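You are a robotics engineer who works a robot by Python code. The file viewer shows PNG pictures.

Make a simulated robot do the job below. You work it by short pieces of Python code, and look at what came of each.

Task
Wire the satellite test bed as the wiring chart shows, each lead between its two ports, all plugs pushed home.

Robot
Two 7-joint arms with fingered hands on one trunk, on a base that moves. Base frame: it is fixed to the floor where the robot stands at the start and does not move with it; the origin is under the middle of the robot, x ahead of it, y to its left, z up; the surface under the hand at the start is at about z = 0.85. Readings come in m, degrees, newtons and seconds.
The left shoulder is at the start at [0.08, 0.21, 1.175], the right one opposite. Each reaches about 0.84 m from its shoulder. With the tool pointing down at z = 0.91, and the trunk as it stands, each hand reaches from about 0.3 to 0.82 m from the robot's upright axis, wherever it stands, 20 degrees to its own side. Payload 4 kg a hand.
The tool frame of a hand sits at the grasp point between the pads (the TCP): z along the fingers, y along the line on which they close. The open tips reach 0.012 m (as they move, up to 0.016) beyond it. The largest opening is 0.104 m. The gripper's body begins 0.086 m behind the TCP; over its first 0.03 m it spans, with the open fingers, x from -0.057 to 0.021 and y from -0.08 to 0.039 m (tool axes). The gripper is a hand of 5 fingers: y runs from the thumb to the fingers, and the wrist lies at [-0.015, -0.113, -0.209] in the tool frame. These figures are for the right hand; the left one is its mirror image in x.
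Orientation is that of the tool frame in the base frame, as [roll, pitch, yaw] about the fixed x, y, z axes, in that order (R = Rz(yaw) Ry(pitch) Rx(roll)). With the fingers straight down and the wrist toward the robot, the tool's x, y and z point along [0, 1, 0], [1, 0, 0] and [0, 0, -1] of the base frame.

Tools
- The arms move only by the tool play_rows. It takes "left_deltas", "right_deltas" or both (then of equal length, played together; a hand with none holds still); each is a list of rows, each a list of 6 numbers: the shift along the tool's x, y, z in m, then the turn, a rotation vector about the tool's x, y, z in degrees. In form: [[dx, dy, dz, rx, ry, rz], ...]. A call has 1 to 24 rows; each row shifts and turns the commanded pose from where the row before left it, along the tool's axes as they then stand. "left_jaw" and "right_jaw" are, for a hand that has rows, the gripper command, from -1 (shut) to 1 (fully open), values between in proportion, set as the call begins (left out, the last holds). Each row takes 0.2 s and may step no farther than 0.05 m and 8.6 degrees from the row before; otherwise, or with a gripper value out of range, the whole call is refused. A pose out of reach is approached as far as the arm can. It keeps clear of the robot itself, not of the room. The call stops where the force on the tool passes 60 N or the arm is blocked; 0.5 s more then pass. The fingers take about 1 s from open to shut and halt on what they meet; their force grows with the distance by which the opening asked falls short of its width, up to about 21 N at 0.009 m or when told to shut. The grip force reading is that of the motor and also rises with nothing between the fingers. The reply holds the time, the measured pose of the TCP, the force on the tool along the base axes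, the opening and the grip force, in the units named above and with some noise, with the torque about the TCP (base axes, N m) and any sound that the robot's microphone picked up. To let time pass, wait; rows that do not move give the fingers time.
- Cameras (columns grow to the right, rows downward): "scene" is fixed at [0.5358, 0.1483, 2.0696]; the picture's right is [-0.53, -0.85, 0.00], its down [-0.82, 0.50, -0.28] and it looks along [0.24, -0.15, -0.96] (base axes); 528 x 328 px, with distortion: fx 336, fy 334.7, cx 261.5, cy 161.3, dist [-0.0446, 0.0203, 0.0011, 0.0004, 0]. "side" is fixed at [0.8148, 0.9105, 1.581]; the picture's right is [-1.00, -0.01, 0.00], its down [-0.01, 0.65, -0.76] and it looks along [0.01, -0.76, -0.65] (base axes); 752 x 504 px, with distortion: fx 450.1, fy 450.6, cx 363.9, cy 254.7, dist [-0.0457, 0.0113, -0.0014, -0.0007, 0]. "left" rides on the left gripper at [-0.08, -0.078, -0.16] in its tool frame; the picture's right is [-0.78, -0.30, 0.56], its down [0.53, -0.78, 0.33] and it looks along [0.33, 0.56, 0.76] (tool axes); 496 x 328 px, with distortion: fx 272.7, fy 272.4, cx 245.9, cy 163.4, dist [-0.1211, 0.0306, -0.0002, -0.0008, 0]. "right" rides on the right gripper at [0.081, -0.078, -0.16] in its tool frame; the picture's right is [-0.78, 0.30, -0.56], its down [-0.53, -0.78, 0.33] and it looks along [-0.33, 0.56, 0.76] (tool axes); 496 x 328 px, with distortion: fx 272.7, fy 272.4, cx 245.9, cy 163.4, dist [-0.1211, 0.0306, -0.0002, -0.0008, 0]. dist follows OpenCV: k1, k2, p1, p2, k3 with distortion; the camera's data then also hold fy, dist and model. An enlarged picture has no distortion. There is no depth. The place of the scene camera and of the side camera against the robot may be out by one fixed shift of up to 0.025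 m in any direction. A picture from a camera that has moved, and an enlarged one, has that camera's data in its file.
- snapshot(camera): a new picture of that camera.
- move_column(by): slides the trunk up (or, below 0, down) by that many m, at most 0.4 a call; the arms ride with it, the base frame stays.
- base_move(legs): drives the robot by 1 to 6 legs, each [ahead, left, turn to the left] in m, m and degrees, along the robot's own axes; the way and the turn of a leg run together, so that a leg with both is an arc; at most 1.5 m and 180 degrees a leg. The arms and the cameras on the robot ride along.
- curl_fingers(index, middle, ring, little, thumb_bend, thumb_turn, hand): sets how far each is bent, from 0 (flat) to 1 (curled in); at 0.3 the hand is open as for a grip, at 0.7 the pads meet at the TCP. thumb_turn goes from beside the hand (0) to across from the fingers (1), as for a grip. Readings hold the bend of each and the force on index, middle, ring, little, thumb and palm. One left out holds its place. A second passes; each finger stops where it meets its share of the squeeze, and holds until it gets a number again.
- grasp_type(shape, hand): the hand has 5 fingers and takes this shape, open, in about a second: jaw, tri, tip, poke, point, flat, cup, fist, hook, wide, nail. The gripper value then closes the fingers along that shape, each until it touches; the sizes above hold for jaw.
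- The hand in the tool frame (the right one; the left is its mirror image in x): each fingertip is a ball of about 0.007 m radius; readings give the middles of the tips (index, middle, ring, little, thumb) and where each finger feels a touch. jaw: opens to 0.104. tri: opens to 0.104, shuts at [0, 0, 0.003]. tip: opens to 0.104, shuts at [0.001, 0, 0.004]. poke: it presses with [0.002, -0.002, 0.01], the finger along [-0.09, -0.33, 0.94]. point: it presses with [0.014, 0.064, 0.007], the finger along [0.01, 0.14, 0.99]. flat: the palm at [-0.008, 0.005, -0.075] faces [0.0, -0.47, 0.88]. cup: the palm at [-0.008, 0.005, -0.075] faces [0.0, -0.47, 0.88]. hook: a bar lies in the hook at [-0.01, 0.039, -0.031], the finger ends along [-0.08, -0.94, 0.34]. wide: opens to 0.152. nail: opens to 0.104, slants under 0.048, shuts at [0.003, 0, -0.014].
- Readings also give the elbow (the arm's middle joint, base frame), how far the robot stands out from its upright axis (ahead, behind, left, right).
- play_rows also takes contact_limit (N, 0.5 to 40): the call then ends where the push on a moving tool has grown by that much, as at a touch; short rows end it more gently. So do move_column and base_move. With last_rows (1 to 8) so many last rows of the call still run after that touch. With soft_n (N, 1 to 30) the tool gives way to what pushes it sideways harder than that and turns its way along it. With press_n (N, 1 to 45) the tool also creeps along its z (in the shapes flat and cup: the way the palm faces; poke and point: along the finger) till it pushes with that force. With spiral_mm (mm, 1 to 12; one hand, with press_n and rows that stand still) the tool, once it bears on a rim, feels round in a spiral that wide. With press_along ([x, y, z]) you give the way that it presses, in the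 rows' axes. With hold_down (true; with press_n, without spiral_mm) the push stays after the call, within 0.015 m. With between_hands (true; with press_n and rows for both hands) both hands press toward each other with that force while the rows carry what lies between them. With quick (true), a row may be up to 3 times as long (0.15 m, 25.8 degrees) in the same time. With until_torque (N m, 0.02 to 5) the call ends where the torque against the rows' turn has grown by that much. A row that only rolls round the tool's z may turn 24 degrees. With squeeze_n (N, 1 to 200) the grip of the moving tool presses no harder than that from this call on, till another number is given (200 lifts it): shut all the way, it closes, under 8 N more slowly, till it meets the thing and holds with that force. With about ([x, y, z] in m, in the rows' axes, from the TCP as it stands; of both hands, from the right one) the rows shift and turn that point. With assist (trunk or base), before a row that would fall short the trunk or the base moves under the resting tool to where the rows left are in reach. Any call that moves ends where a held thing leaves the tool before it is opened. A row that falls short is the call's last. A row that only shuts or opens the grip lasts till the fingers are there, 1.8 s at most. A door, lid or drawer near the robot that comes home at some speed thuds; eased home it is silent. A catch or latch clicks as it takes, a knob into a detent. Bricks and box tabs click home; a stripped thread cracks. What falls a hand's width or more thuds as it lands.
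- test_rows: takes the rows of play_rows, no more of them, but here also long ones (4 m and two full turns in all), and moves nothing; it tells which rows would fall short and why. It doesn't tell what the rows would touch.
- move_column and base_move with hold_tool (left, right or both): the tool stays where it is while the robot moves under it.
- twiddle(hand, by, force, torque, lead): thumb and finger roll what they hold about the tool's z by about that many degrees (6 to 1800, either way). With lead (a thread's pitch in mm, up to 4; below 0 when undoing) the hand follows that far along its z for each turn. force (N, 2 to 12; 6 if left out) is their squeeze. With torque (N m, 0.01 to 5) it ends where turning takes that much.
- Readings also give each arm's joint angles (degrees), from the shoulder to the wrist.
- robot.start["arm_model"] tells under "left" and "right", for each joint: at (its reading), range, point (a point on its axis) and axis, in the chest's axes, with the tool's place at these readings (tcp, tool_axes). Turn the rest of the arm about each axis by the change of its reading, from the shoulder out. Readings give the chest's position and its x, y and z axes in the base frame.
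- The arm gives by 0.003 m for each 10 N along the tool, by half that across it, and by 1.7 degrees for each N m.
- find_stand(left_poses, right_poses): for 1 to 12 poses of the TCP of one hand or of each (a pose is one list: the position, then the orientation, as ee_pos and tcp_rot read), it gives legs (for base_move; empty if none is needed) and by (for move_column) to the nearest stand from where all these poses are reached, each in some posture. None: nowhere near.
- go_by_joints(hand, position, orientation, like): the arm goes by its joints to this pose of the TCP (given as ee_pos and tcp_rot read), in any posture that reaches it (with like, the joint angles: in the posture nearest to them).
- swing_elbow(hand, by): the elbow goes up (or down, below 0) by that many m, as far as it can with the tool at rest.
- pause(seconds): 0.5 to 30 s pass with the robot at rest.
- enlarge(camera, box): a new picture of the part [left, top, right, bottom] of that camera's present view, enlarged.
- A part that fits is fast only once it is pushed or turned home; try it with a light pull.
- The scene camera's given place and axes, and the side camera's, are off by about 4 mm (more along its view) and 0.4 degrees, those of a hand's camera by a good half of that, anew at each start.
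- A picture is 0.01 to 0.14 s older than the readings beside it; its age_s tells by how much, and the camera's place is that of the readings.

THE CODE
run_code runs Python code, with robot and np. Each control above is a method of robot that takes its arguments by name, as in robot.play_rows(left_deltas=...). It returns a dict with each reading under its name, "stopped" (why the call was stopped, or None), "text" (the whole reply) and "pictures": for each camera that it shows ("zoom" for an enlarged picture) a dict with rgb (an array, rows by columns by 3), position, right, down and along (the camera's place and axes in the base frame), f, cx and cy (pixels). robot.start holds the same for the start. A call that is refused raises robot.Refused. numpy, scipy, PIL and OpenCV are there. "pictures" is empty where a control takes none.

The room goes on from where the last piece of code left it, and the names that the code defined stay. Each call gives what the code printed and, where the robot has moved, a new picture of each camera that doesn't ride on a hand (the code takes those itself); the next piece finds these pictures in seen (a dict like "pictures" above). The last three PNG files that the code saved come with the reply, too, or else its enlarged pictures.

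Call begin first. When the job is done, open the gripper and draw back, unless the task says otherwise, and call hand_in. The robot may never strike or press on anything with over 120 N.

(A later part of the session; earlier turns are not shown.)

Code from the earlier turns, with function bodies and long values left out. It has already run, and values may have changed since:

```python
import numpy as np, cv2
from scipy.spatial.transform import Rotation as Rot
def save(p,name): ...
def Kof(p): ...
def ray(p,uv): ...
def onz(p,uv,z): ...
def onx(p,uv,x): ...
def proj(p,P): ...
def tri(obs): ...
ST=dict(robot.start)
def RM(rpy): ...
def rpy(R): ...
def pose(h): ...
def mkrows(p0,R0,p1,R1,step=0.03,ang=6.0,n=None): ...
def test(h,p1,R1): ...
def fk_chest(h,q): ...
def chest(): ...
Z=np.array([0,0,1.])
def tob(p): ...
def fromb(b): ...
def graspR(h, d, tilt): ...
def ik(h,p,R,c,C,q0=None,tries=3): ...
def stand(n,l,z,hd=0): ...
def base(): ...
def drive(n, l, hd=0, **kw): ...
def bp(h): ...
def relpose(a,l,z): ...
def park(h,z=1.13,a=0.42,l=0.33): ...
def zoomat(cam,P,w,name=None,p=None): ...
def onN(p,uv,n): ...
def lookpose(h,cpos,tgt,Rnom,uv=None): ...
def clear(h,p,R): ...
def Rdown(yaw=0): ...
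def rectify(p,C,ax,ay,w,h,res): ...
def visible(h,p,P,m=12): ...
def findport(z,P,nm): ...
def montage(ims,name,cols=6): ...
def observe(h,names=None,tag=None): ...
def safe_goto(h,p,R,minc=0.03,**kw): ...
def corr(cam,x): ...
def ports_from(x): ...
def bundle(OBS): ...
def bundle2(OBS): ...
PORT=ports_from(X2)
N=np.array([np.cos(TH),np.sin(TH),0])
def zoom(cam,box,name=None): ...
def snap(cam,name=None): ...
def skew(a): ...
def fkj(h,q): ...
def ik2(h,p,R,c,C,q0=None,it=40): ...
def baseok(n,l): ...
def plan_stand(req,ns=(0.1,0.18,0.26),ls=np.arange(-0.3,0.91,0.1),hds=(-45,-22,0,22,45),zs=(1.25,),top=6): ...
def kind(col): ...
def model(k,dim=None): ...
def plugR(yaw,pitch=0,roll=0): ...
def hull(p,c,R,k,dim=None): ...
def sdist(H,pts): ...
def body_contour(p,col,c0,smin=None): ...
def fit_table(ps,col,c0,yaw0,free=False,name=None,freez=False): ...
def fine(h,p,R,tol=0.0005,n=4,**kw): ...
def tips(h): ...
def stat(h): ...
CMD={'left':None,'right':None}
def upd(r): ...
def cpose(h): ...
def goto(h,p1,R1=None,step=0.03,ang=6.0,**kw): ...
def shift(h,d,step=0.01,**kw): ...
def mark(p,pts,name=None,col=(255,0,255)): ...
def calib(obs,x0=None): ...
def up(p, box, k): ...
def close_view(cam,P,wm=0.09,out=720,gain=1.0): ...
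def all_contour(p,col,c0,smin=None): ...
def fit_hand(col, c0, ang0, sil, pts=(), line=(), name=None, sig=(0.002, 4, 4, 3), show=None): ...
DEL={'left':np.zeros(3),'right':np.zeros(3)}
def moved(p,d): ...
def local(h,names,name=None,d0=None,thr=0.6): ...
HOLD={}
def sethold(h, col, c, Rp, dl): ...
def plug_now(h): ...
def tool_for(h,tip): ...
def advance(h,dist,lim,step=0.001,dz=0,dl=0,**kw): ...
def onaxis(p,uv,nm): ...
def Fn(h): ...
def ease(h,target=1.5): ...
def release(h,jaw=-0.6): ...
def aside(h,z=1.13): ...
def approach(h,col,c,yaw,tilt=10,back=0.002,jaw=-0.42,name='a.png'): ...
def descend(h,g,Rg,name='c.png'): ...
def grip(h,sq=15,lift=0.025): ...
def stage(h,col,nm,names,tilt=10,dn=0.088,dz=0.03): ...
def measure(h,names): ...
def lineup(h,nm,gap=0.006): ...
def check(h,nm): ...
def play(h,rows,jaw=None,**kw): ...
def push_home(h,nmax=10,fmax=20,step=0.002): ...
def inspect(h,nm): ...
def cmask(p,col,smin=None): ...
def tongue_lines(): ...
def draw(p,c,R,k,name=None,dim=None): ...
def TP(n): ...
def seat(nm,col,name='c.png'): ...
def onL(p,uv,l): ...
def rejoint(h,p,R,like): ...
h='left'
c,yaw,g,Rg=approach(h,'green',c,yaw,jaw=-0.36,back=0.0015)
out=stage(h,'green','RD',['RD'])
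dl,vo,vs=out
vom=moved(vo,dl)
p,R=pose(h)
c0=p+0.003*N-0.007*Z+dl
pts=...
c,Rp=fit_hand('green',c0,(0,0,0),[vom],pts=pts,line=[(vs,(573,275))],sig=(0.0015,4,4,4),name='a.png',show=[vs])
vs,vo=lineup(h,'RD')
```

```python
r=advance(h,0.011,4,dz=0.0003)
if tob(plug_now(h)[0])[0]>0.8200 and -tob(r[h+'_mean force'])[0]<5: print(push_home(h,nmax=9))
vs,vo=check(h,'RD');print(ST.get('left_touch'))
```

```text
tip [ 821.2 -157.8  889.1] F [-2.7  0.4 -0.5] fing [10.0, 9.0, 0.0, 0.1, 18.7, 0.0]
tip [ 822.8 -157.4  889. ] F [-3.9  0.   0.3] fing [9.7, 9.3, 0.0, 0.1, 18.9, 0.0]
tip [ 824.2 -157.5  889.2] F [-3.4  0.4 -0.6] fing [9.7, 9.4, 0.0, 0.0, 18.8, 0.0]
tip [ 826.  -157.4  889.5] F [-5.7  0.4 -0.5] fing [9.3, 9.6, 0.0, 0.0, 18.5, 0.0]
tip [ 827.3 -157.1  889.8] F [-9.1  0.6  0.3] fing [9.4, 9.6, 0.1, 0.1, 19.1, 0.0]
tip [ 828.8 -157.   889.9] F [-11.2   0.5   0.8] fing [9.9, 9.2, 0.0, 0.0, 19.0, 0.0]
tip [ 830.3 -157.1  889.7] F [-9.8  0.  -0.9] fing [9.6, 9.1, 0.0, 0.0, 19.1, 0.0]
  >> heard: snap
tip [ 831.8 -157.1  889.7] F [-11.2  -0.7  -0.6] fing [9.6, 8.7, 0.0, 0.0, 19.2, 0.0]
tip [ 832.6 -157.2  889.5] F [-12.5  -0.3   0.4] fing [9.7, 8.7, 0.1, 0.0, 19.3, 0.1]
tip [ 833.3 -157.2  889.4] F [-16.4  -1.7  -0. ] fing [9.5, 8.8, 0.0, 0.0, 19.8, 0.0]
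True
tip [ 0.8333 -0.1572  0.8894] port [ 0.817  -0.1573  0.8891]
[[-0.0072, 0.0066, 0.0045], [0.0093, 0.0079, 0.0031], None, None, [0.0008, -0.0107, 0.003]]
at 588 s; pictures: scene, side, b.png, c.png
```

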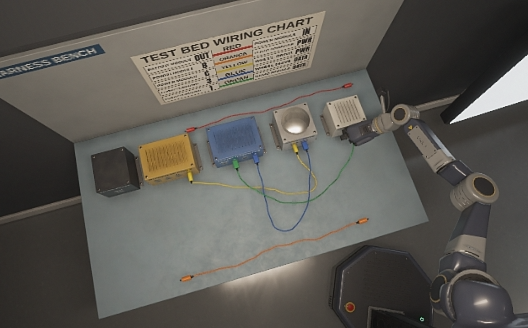

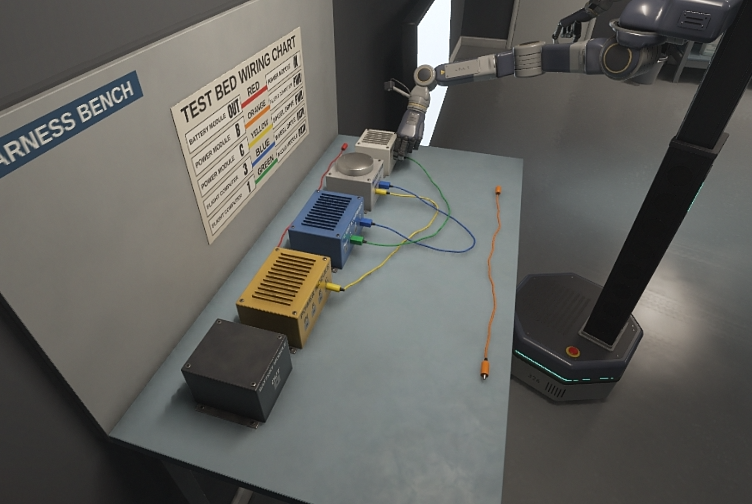

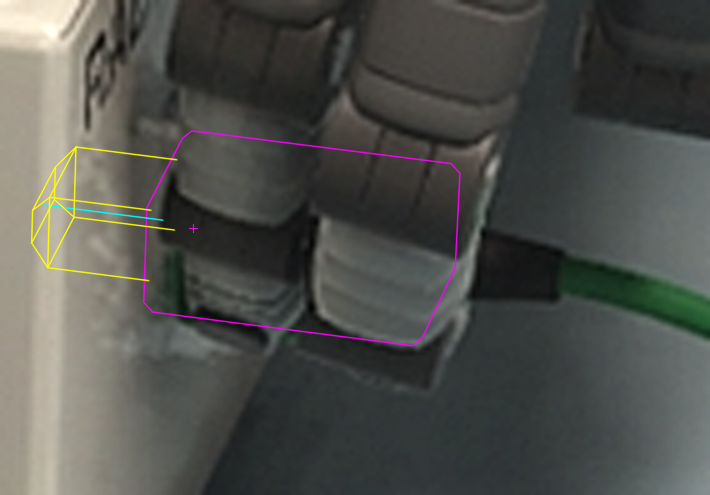

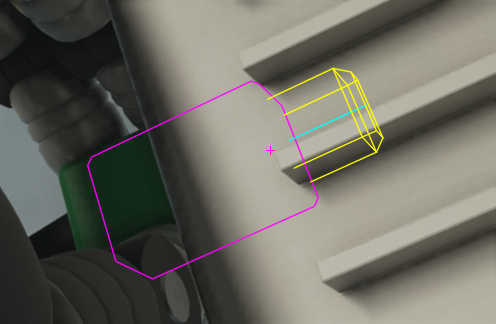

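```python
ease(h);release(h,jaw=-0.52);inspect(h,'RD')
shift(h,[-0.04,0,0.06],step=0.02)
seat('RD','green')
```

```text
F [-16.4  -1.8   0. ] [ 800.8 -156.9  897.4]
  F [-12.3  -0.9  -0.6] [ 800.3 -156.9  897.4]
  F [-10.4  -0.8  -0.6] [ 799.9 -158.1  896.4]
  F [-6.7  0.2 -1.3] [ 798.6 -157.   894.8]
  F [-4.2  0.6 -1.3] [ 798.2 -157.1  894.8]
  F [-1.2 -0.1 -1.3] [ 798.9 -156.7  897.3]
  F [ 1.3 -1.  -2. ] [ 798.6 -156.7  897.3]
open 0.0242 [0.0, 0.1, 0.0, 0.0, 0.0, 0.1] [-0.1  0.4  0.1]
at 603 s; pictures: scene, side, a.png, b.png, c.png
```

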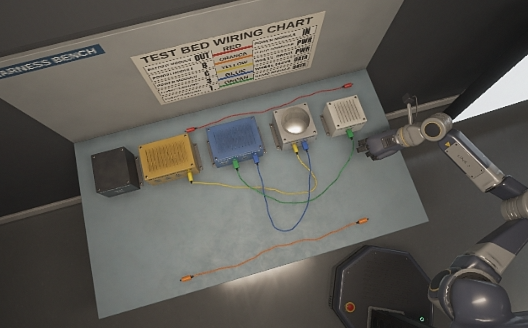

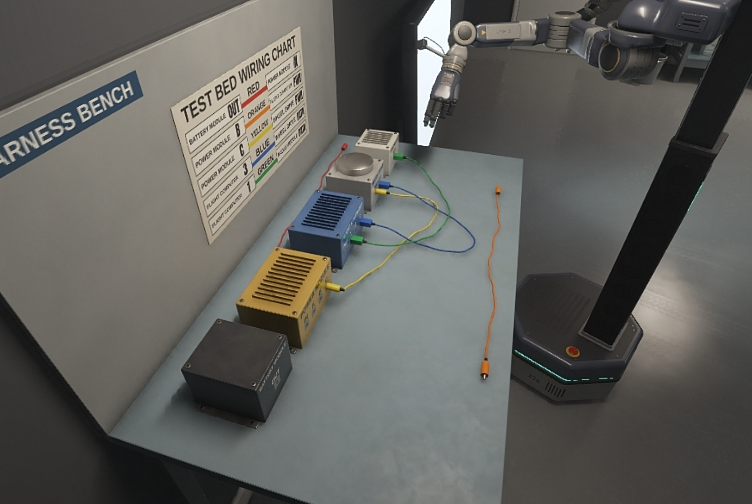

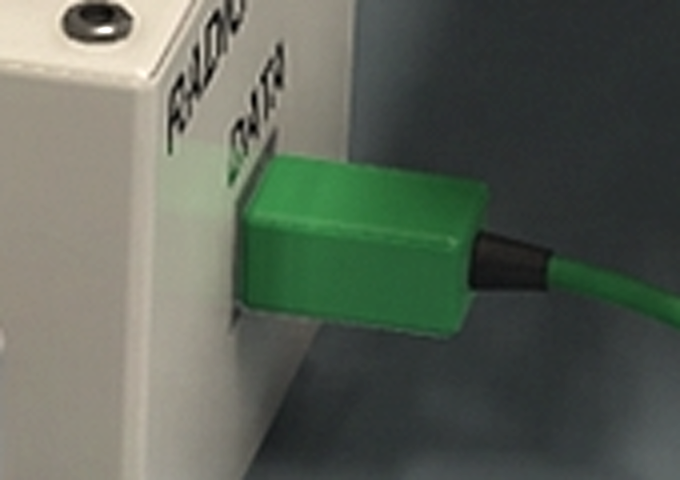

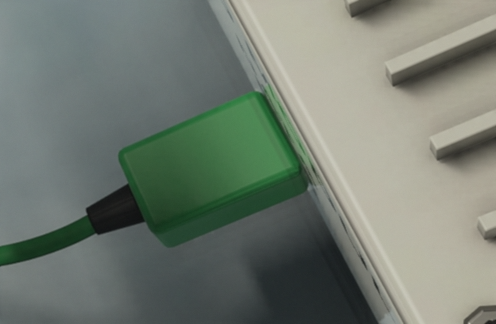

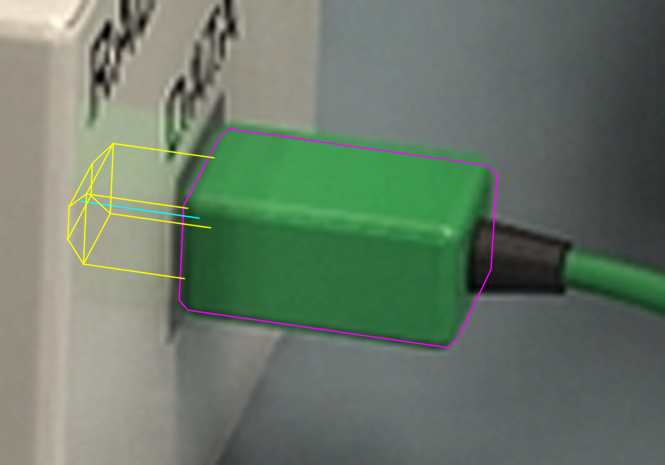

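```python
hd=ST['robot x, y, heading'][2]
t=test('left',relpose(0.42,0.25,1.1),RM([180,0,90+hd]));print(t[:200])
assert t.startswith('every')
park('left',l=0.25,z=1.1)
drive(-0.02,-0.2,0)
aside('left')
drive(0.01,0.63,15)
h='right'
c=fromb([0.47,0.548,0.856])
v=close_view('side',c,wm=0.08)
c,yaw=fit_table([v],'orange',c,90,name='a.png')
d=plugR(yaw)[:,0];Rg=graspR(h,d,10)
play(h,[[0]*6],jaw=-0.42)
print(test(h,c+0.008*Z,Rg)[:100])
if safe_goto(h,c+0.07*Z-0.03*d,Rg):
    play(h,[[0]*6]*2);stat(h)
    c,yaw,g,Rg=approach(h,'orange',c,yaw,back=0.0015)
    z=descend(h,g,Rg)
```

```text
every row is in reach
left fingertips at the last pose, as now bent (base frame): [[0.501, -0.407, 1.095], [0.513, -0.394, 1.095], [0.504, -0.364, 1.155], [0.51, -0.355, 1.161], [0.477, -0.375, 1.096]
base [-0.014 -0.202 -0.362]
base [ 0.008  0.647 15.138]
orange fit [465.9 542.4  91.3] rms 1.4
every row is in reach
right fingertips at the last pose, as now bent (base frame): [[0.621, 0.396, 0
right tcp [0.4643 0.5116 0.9241] F [-0.2 -0.8  0.4] open 0.0283 grip 0.0 [0.0, 0.1, 0.0, 0.1, 0.0, 0.1] q [  86.   69. -114.  124.   28.  -58.   72.]
orange fit [467.4 546.2  91.4] rms 0.35
orange fit [467.1 545.4  93.9] rms 0.79
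STOPPED: stopped in row 9 (right hand): the force on the tool changed by as much as was asked; the commanded pose now lies on the row's line, as far along as the tool got
right tcp [0.4695 0.5453 0.8645] F [ 0.7 -0.3  1.1] open 0.0296 grip 0.1 [0.0, 0.9, 0.1, 0.1, 0.0, 0.0] q [  82.   59. -122.  115.   15.  -55.   76.]
[[0.4915 0.5556 0.8619]
 [0.4918 0.539  0.8604]
 [0.4468 0.5455 0.8613]] [None, [-0.0116, 0.0198, 0.0121], None, None, None]
at 629 s; pictures: scene, side, a.png, b.png, c.png
```

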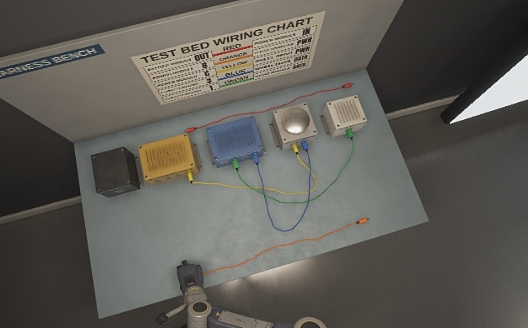

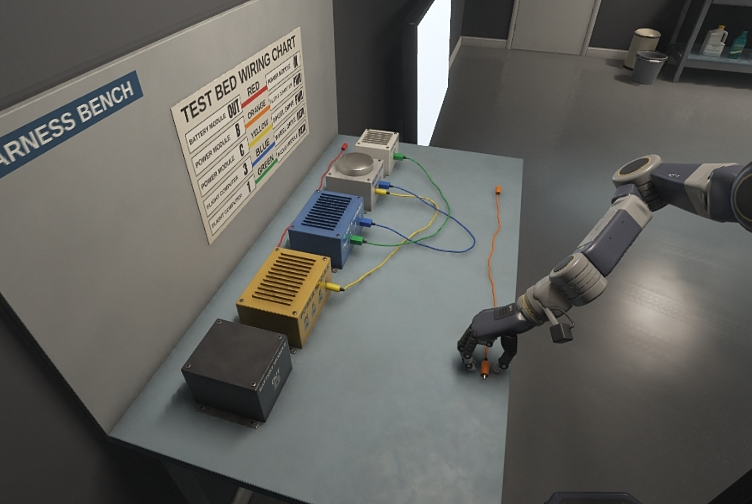

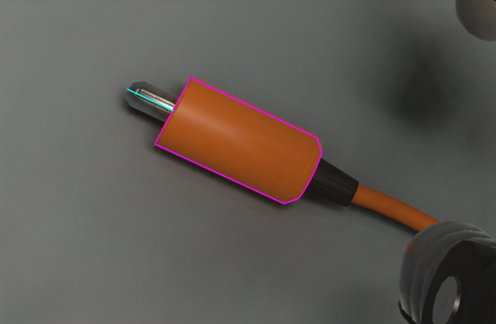

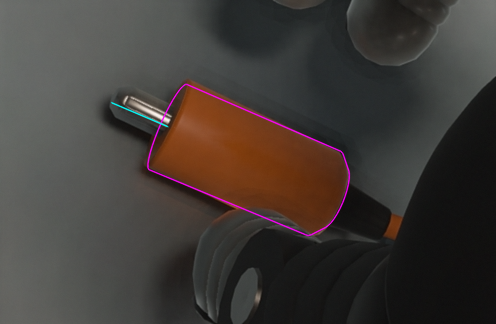

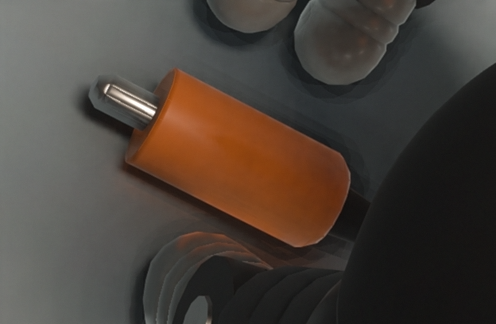

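```python
shift(h,[-0.0015,-0.001,0.0005]);shift(h,[0,0,-0.001]);print(Fn(h),ST['right_finger forces'])
z,z2=grip(h)
```

```text
[ 0.382  -0.0983  2.26  ] [0.1, 2.6, 0.1, 0.0, 0.1, 0.0]
right tcp [0.4674 0.5441 0.8626] F [1.1 0.1 1.7] open 0.0074 grip 15.6 [8.4, 5.6, 0.0, 0.0, 14.1, 0.0] q [  82.   59. -122.  115.   15.  -55.   75.]
[[0.0087, 0.0051, 0.0055], [-0.0092, 0.0063, 0.0037], None, None, [-0.0004, -0.0088, 0.0044]]
right tcp [0.4685 0.5449 0.8889] F [-0.  -0.3 -0.7] open 0.0075 grip 15.3 [7.8, 5.5, 0.0, 0.1, 13.5, 0.0] q [  81.   61. -118.  118.   19.  -58.   74.]
[[0.0086, 0.0039, 0.0056], [-0.0082, 0.0059, 0.0048], None, None, [-0.0002, -0.009, 0.0041]]
at 635 s; pictures: scene, side, a.png, b.png, c.png
```

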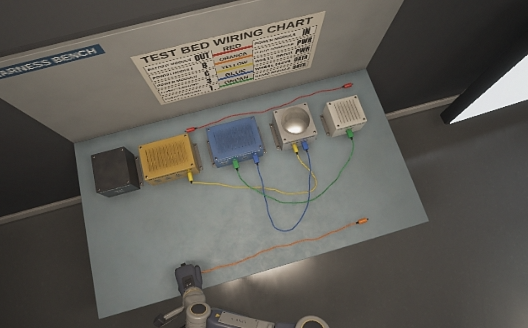

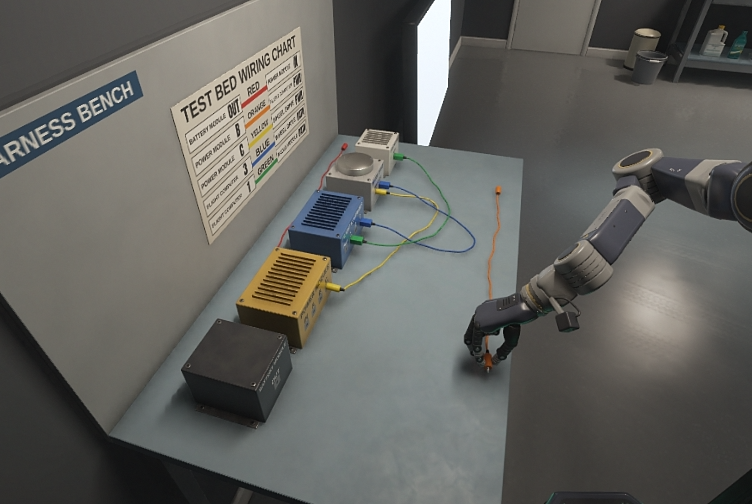

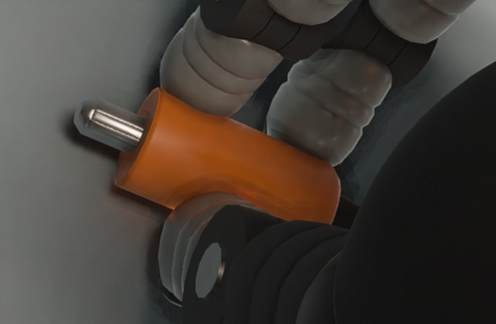

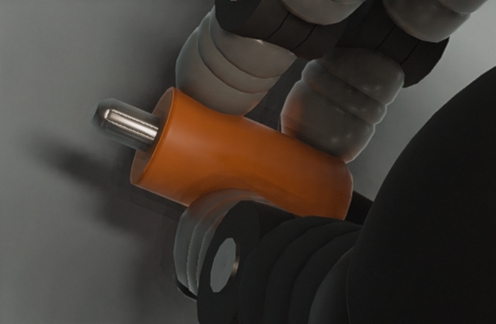

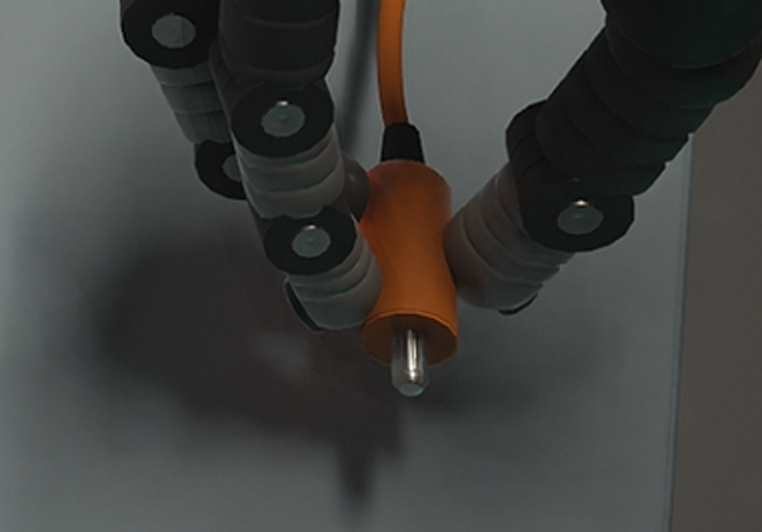

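```python
p,R=cpose(h)
goto(h,[p[0]+0.0,p[1],0.872],R,step=0.005,contact_limit=2.0)
shift(h,[0.02,0,0]);p,R=cpose(h)
goto(h,[p[0],p[1],0.857],R,step=0.0015,contact_limit=2.0)
play(h,[[0]*6],jaw=-0.42);play(h,[[0]*6]*2)
shift(h,[0,0,0.06],step=0.01);shift(h,[0,-0.03,0]);play(h,[[0]*6]*2)
c,yaw,g,Rg=approach(h,'orange',c+0.02*N,yaw,back=0.002)
z=descend(h,g,Rg)
```

```text
STOPPED: stopped in row 8 (right hand): the force on the tool changed by as much as was asked; the commanded pose now lies on the row's line, as far along as the tool got
orange fit [485.  545.1  96.2] rms 0.29
orange fit [484.4 545.1  97.6] rms 0.57
STOPPED: stopped in row 8 (right hand): the force on the tool changed by as much as was asked; the commanded pose now lies on the row's line, as far along as the tool got
right tcp [0.4851 0.5445 0.8639] F [ 0.6 -0.6  0.6] open 0.0288 grip 0.0 [0.0, 2.0, 0.0, 0.0, 0.0, 0.0] q [  80.   60. -119.  112.   21.  -50.   69.]
[[0.5058 0.5567 0.8614]
 [0.5087 0.5393 0.8583]
 [0.463  0.5426 0.861 ]] [None, [-0.0131, 0.0199, 0.0118], None, None, None]
at 651 s; pictures: scene, side, a.png, b.png, c.png
```

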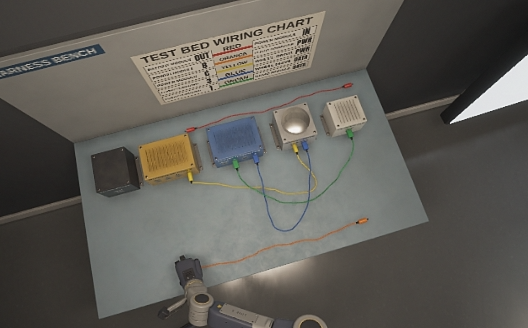

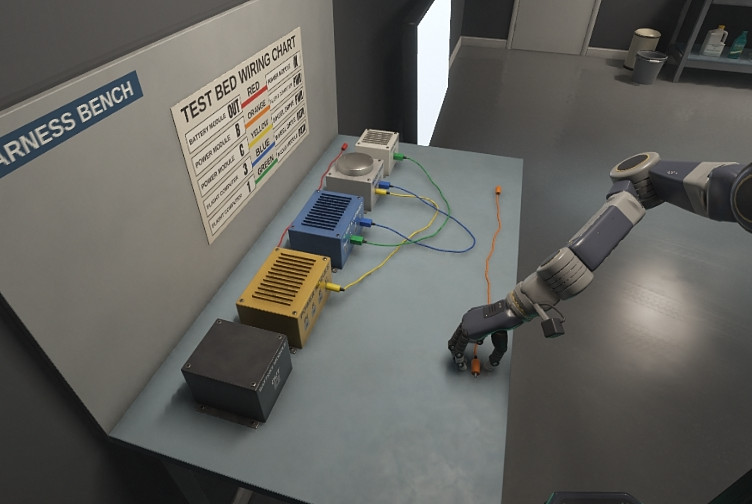

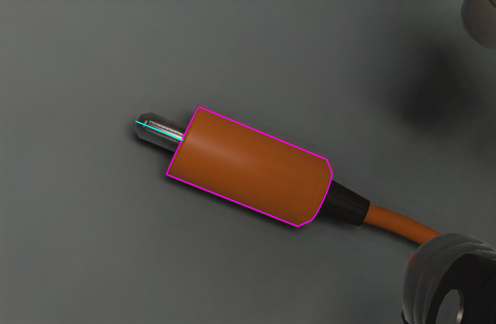

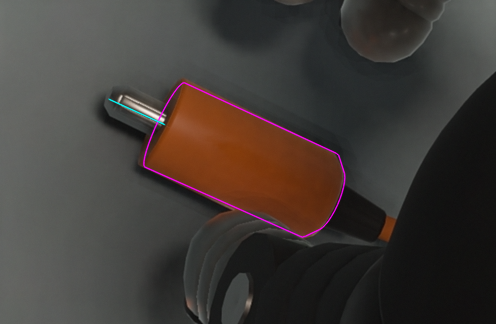

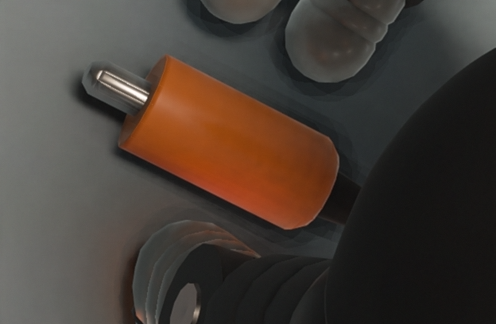

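```python
shift(h,[0,-0.0012,0.0008]);print(Fn(h),ST['right_finger forces'])
z,z2=grip(h)
```

```text
[-0.4896  0.4003 -0.1   ] [0.0, 0.0, 0.1, 0.0, 0.1, 0.0]
right tcp [0.4859 0.5429 0.8644] F [1.1 0.2 1.4] open 0.0067 grip 15.0 [8.6, 5.6, 0.0, 0.1, 14.4, 0.0] q [  80.   61. -118.  112.   22.  -50.   69.]
[[0.0087, 0.0055, 0.0057], [-0.0095, 0.0065, 0.0034], None, None, [0.0001, -0.0085, 0.004]]
right tcp [0.4842 0.5422 0.8893] F [0.7 0.7 0.1] open 0.0063 grip 14.9 [7.4, 5.6, 0.0, 0.0, 14.0, 0.0] q [  80.   63. -116.  115.   25.  -53.   68.]
[[0.0092, 0.0041, 0.0075], [-0.009, 0.0065, 0.0037], None, None, [-0.0006, -0.0092, 0.005]]
at 656 s; pictures: scene, side, a.png, b.png, c.png
```

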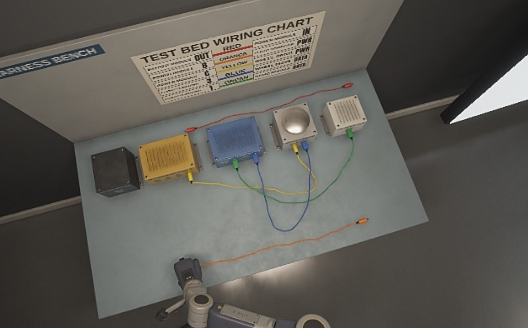

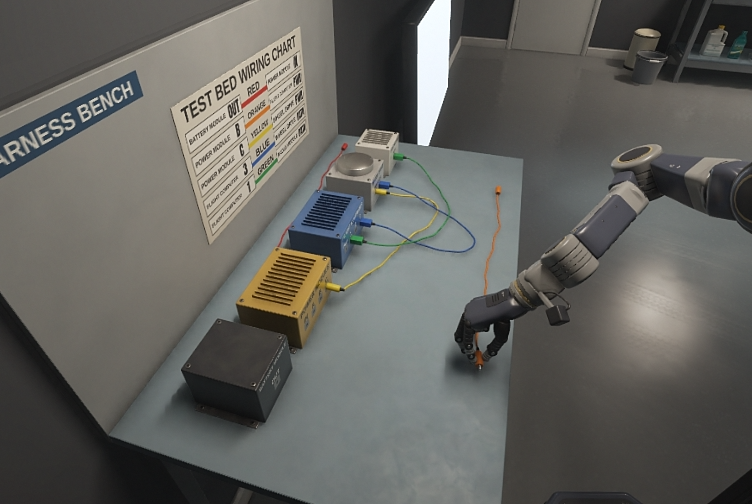

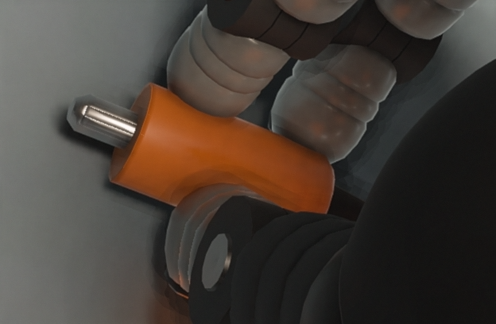

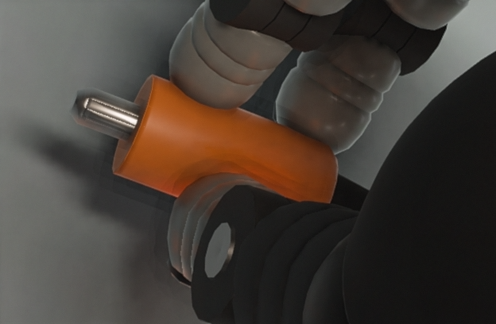

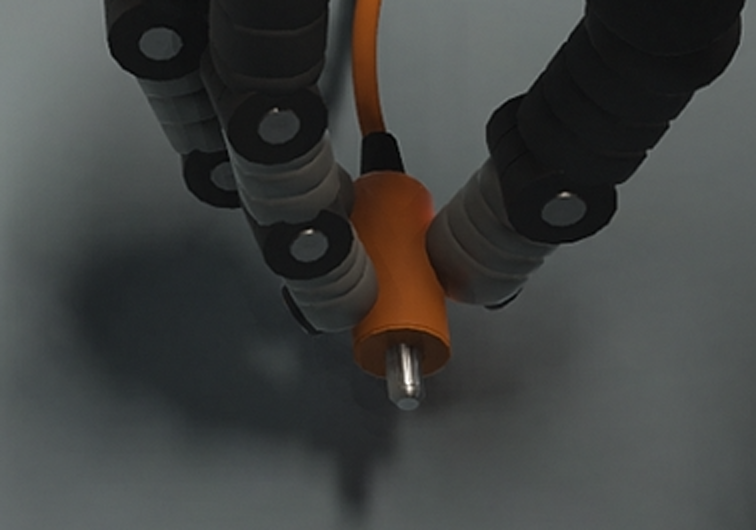

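```python
p,R=cpose(h)
goto(h,[p[0],p[1],0.857],R,step=0.0015,contact_limit=2.0)
play(h,[[0]*6],jaw=-0.42);play(h,[[0]*6]*2)
shift(h,[0,0,0.06],step=0.01);shift(h,[0,-0.03,0]);play(h,[[0]*6]*2)
c,yaw,g,Rg=approach(h,'orange',c,yaw,back=0.002,tilt=5)
z=descend(h,g,Rg)
```

```text
STOPPED: stopped in row 19 (right hand): the force on the tool changed by as much as was asked; the commanded pose now lies on the row's line, as far along as the tool got
orange fit [483.2 544.1  99.8] rms 0.25
orange fit [482.2 543.6 100.6] rms 0.78
STOPPED: stopped in row 9 (right hand): the force on the tool changed by as much as was asked; the commanded pose now lies on the row's line, as far along as the tool got
right tcp [0.4819 0.5402 0.8633] F [-0.2 -0.6  0.6] open 0.029 grip 0.0 [0.1, 1.0, 0.0, 0.0, 0.1, 0.1] q [  78.   61. -119.  112.   20.  -54.   66.]
[[0.5019 0.5532 0.8611]
 [0.5046 0.5355 0.8581]
 [0.4589 0.5367 0.8606]] [None, [-0.0126, 0.0208, 0.0112], None, None, None]
at 672 s; pictures: scene, side, a.png, b.png, c.png
```

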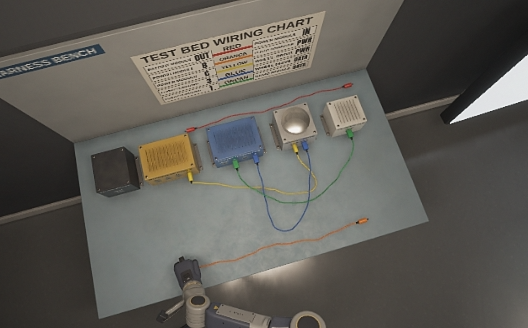

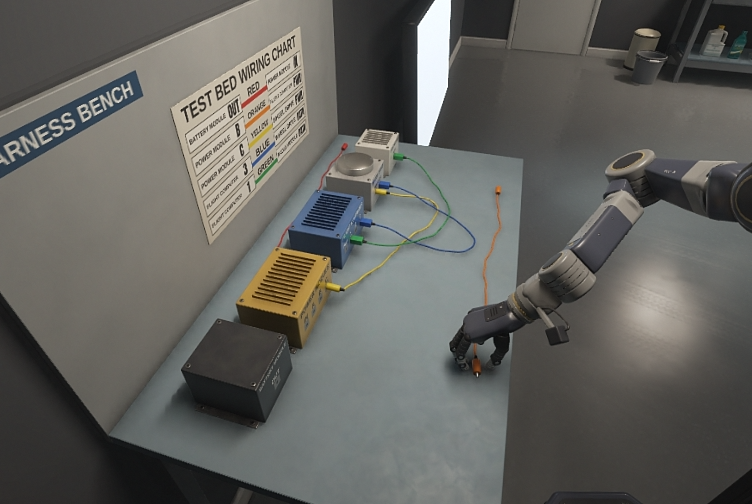

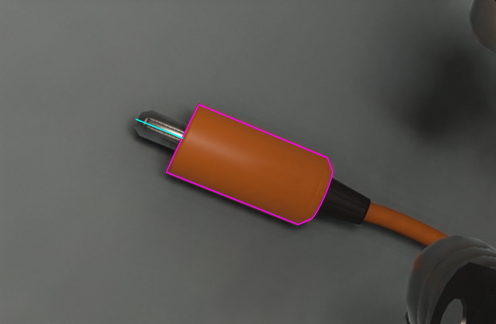

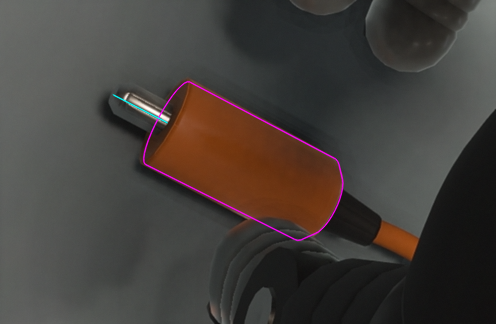

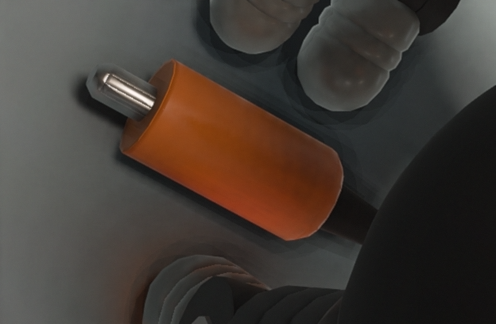

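```python
shift(h,[0.001,0.0012,0.0003]);shift(h,[0,0,-0.0012]);print(Fn(h),ST['right_finger forces'])
z,z2=grip(h)
```

```text
[-0.0314 -0.9767  3.51  ] [0.1, 3.4, 0.0, 0.1, 0.0, 0.1]
right tcp [0.4838 0.5424 0.8619] F [ 0.2 -0.4  3.6] open 0.01 grip 14.8 [7.8, 8.3, 0.0, 0.0, 14.6, 0.0] q [  77.   61. -119.  112.   20.  -54.   66.]
[[0.0085, 0.0074, 0.0041], [-0.0092, 0.0082, 0.0054], None, None, [0.0, -0.008, 0.0036]]
right tcp [0.4847 0.5444 0.8862] F [0.1 0.  0.6] open 0.0099 grip 14.9 [7.3, 6.8, 0.1, 0.0, 13.4, 0.1] q [  77.   63. -115.  115.   24.  -57.   66.]
[[0.0091, 0.007, 0.0037], [-0.0081, 0.0069, 0.0038], None, None, [-0.0002, -0.0081, 0.0039]]
at 678 s; pictures: scene, side, a.png, b.png, c.png
```

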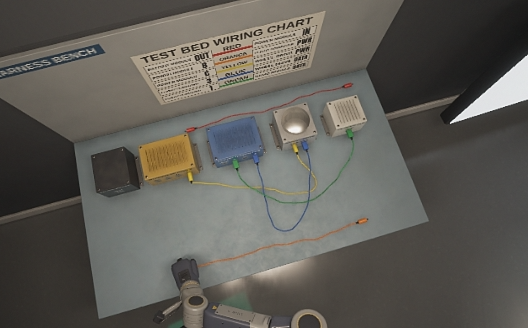

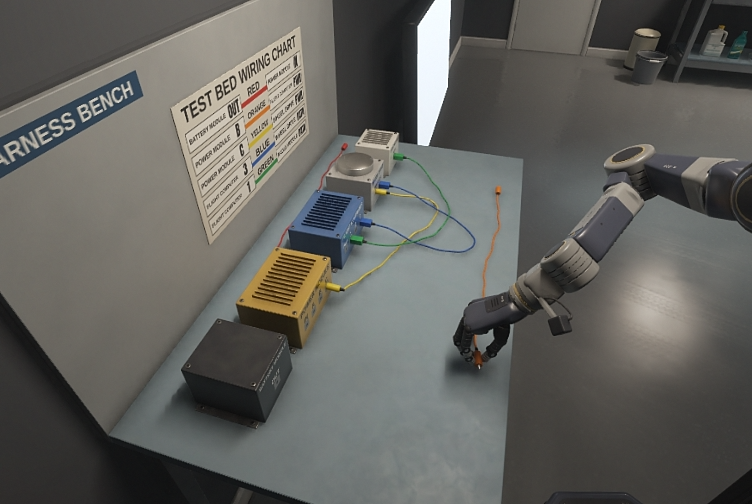

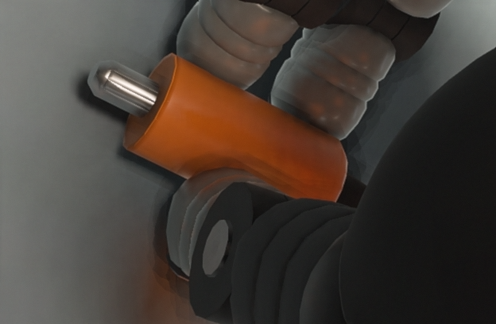

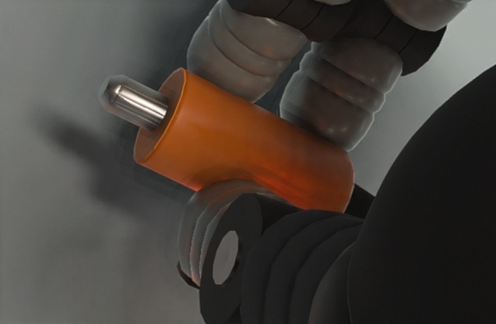

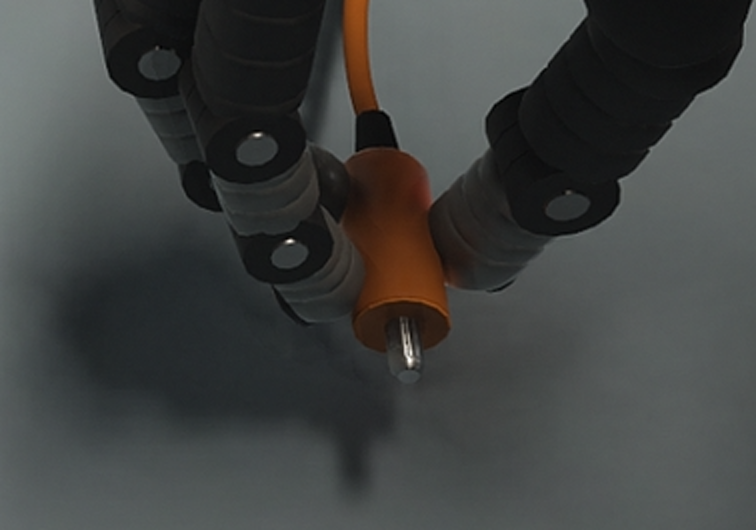

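```python
goto(h,fromb([0.50,0.56,0.95]),None,step=0.02)
drive(0.15,0.63,15);stat(h)
play(h,[[0]*6]*2,jaw=-1,squeeze_n=20)
out=stage(h,'orange','B',['B','A'],tilt=5)
```

```text
base [ 0.148  0.631 15.238]
right tcp [0.6416 0.5462 0.9493] F [-0.1 -0.2  0. ] open 0.0099 grip 15.1 [7.6, 5.9, 0.1, 0.0, 12.9, 0.0] q [  70.   70. -103.  118.   36.  -66.   65.]
every row is in reach
right fingertips at the last pose, as now bent (base frame): [[0.841, 0.254, 0.916], [0.823, 0.259, 0.915], [0.807, 0.28, 0.983]
every row is in reach
right fingertips at the last pose, as now bent (base frame): [[0.914, 0.233, 0.895], [0.896, 0.238, 0.893], [0.88, 0.259, 0.961]
right tcp [0.7281 0.4884 0.919 ] F [-0.5 -0.1 -0.1] open 0.0079 grip 20.0 [9.8, 8.1, 0.0, 0.1, 17.3, 0.0] q [  33.   65.  -83.   74.   37. -116.  140.]
right offset [-0.   0.2 -0.5] ['B', 'A'] [-0.2  0.1  0.1 -0.1]
at 687 s; pictures: scene, side, c.png, b.png, a.png
```

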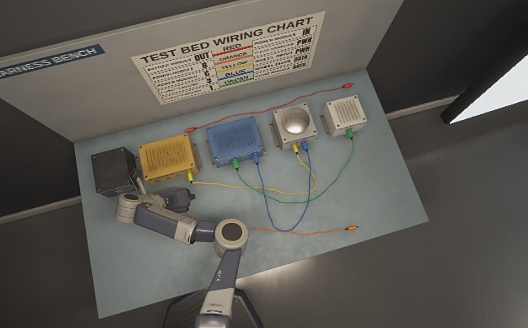

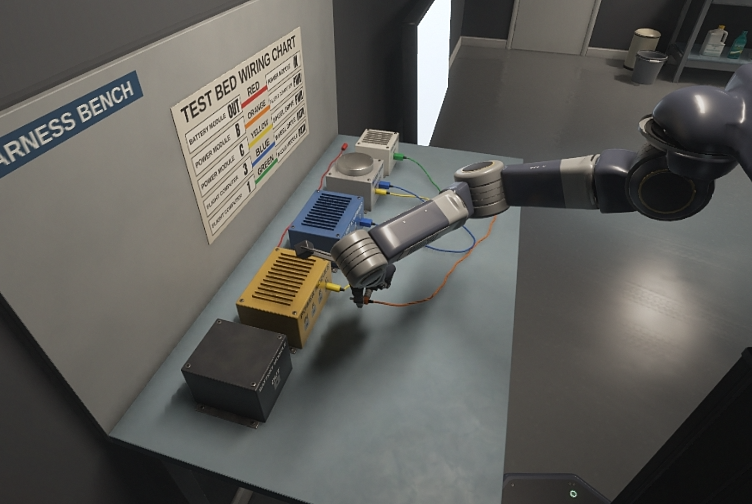

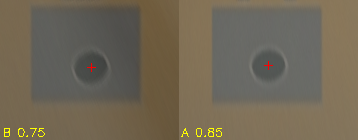

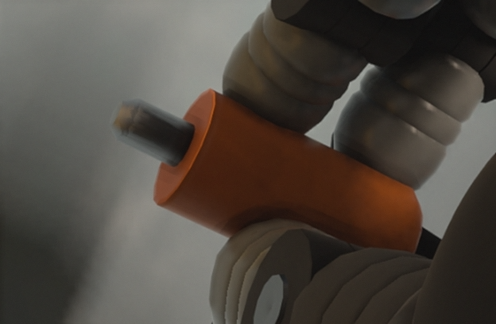

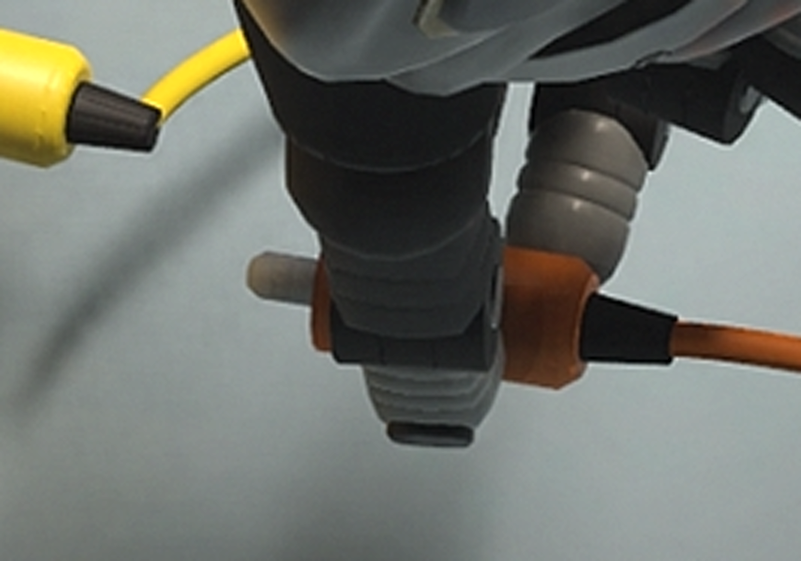

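```python
dl,vo,vs=out;vom=moved(vo,dl)
p,R=pose(h);c0=p+0.001*N-0.006*Z+dl
c,Rp=fit_hand('orange',c0,(0,0,0),[vom,vs],pts=[(vs,(0.0222,0,0),(270,276))],line=[(vs,(674,339))],name='a.png',sig=(0.0015,4,4,3))
sethold(h,'orange',c,Rp,dl);CMD[h]=pose(h)
def rolled(h,tip,ang):
    p1,R1=tool_for(h,tip);Q=Rot.from_rotvec(N*np.radians(ang)).as_matrix();R2=Q@R1
    return tip-DEL[h]-R2@HOLD[h]['tip'],R2
for gap in(0.05,0.03,0.006,-0.014):
    print(gap,test(h,*rolled(h,PORT['B']-gap*N+0.01*Z*(gap>0.02),-14))[:200].split('\n')[0])
```

```text
dx [-2.   1.4  0.1  1.8 -3.3  0.4] ypr [ 1.8 -3.3  0.4] tip [0.7518 0.4908 0.9112]
0.05 every row is in reach
0.03 every row is in reach
0.006 every row is in reach
-0.014 every row is in reach
at 687 s; pictures: scene, side, a.png
```

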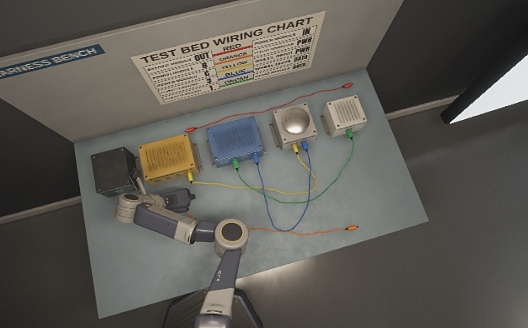

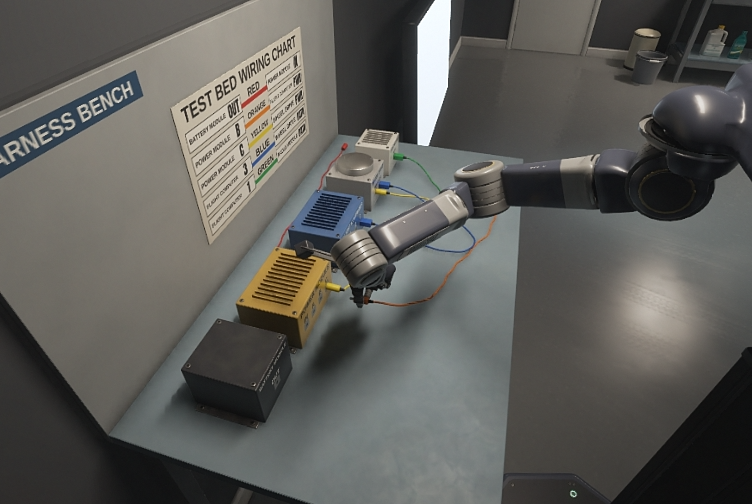

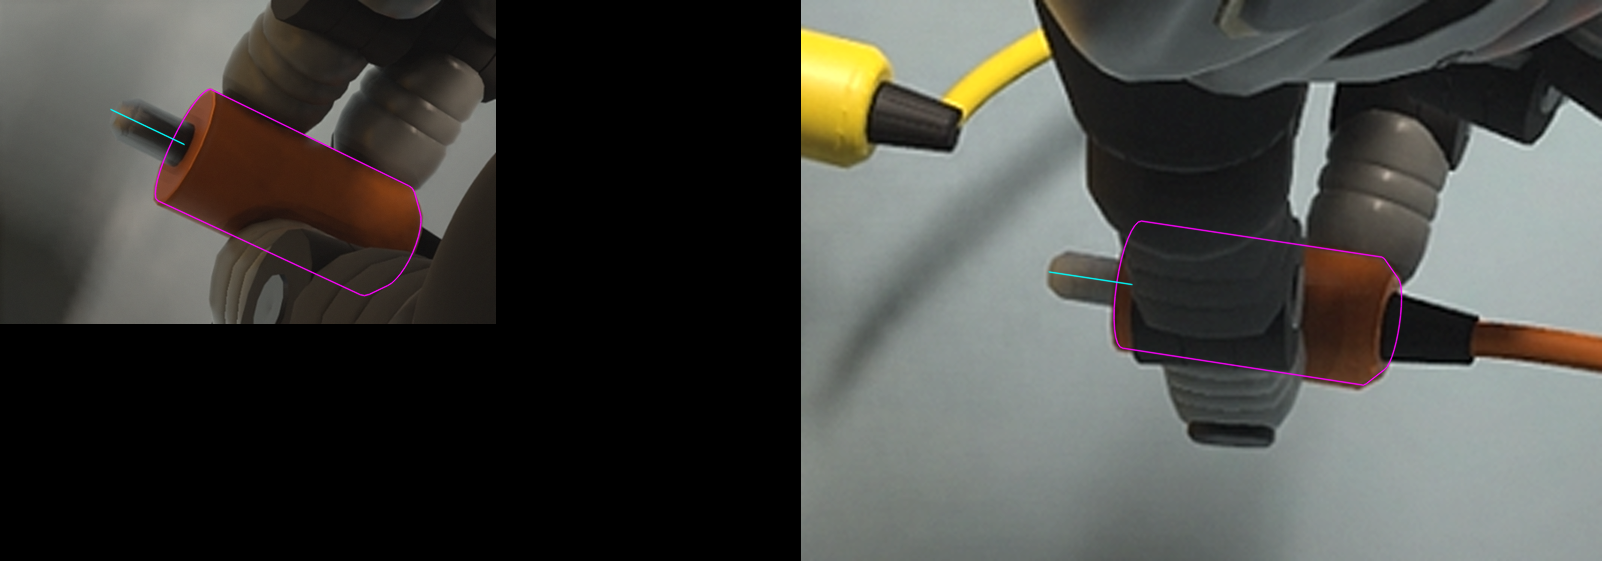

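```python
p1,R1=rolled(h,PORT['B']-0.058*N+0.008*Z,-14);goto(h,p1,R1,step=0.01,ang=3);play(h,[[0]*6]*3);stat(h)
d2=local(h,['B','A'],'a.png',thr=0.5)
# camera-based estimate of the plug: carry the fit along with the camera
def cam_pose(p): return p['position'],np.stack([p['right'],p['down'],p['along']],1)
cp0,cR0=cam_pose(vom);cin=cR0.T@(c-cp0);Rin=cR0.T@Rp
cp1,cR1=cam_pose(moved(snap(h),d2));c1=cp1+cR1@cin;Rp1=cR1@Rin
tip_cam=c1+Rp1[:,0]*0.0248
print('tip by camera',tob(tip_cam),'by arm',tob(plug_now(h)[0]))
zz=moved(zoomat(h,c1-d2,83),d2);draw(zz,c1,Rp1,'round','b.png')
```

```text
right tcp [0.7347 0.4895 0.9039] F [0.1 0.5 0.2] open 0.0079 grip 20.0 [9.9, 8.0, 0.1, 0.0, 17.3, 0.1] q [  24.   68.  -96.   64.   40. -116.  149.]
right offset [-0.5  1.  -0.1] ['B', 'A'] [-0. -0.  0.  0.]
tip by camera [0.7595 0.488  0.8974] by arm [0.759  0.4889 0.8973]
at 689 s; pictures: scene, side, a.png, b.png
```

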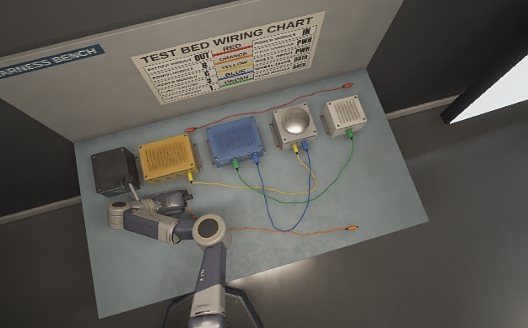

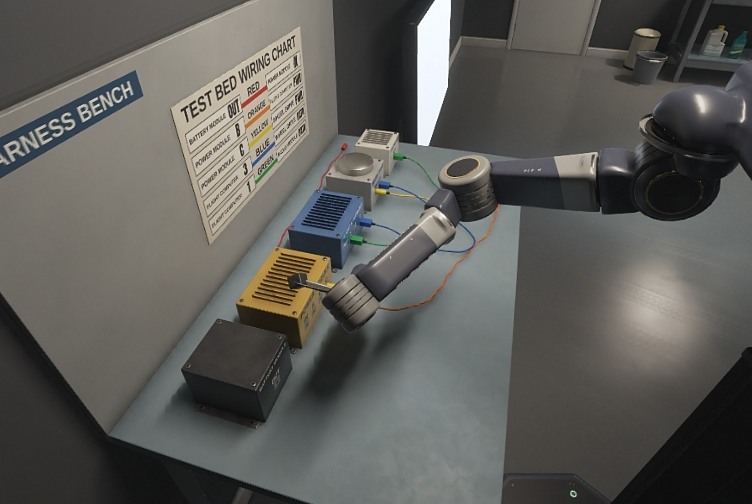

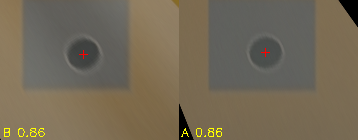

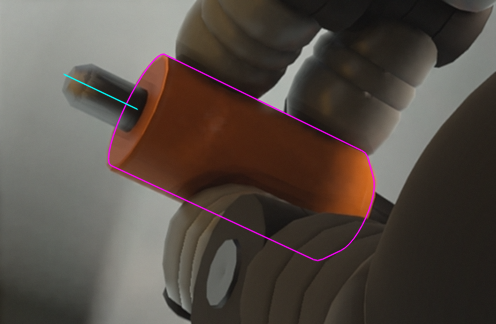

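```python
DEL[h]=DEL[h]+0.7*(tip_cam-plug_now(h)[0])
p1,R1=tool_for(h,PORT['B']-0.025*N+0.004*Z);goto(h,p1,R1,step=0.005,ang=2,contact_limit=3)
p1,R1=tool_for(h,PORT['B']-0.008*N);goto(h,p1,R1,step=0.004,contact_limit=3)
print(Fn(h));stat(h);print(ST.get('right_touch'))
r=advance(h,0.013,4)
vo=moved(zoomat(h,plug_now(h)[2]-DEL[h],150),DEL[h]);save(vo,'a.png');print(ST.get('right_touch'))
```

```text
[ 0.1402 -0.0533 -0.1   ]
right tcp [0.7844 0.4888 0.8961] F [ 0.3  0.3 -0.3] open 0.0079 grip 19.8 [9.8, 8.2, 0.1, 0.0, 17.4, 0.0] q [  17.   70.  -96.   46.   40. -108.  141.]
[[0.007, 0.0066, 0.0049], [-0.01, 0.0062, 0.0035], None, None, [-0.002, -0.0082, 0.0041]]
tip [821.5 487.7 889.2] F [-3.2 -1.  -0.2] fing [9.7, 8.6, 0.0, 0.1, 17.2, 0.0]
[[0.0069, 0.0063, 0.0052], [-0.0103, 0.007, 0.0041], None, None, [-0.0021, -0.0073, 0.0037]]
at 697 s; pictures: scene, side, a.png
```

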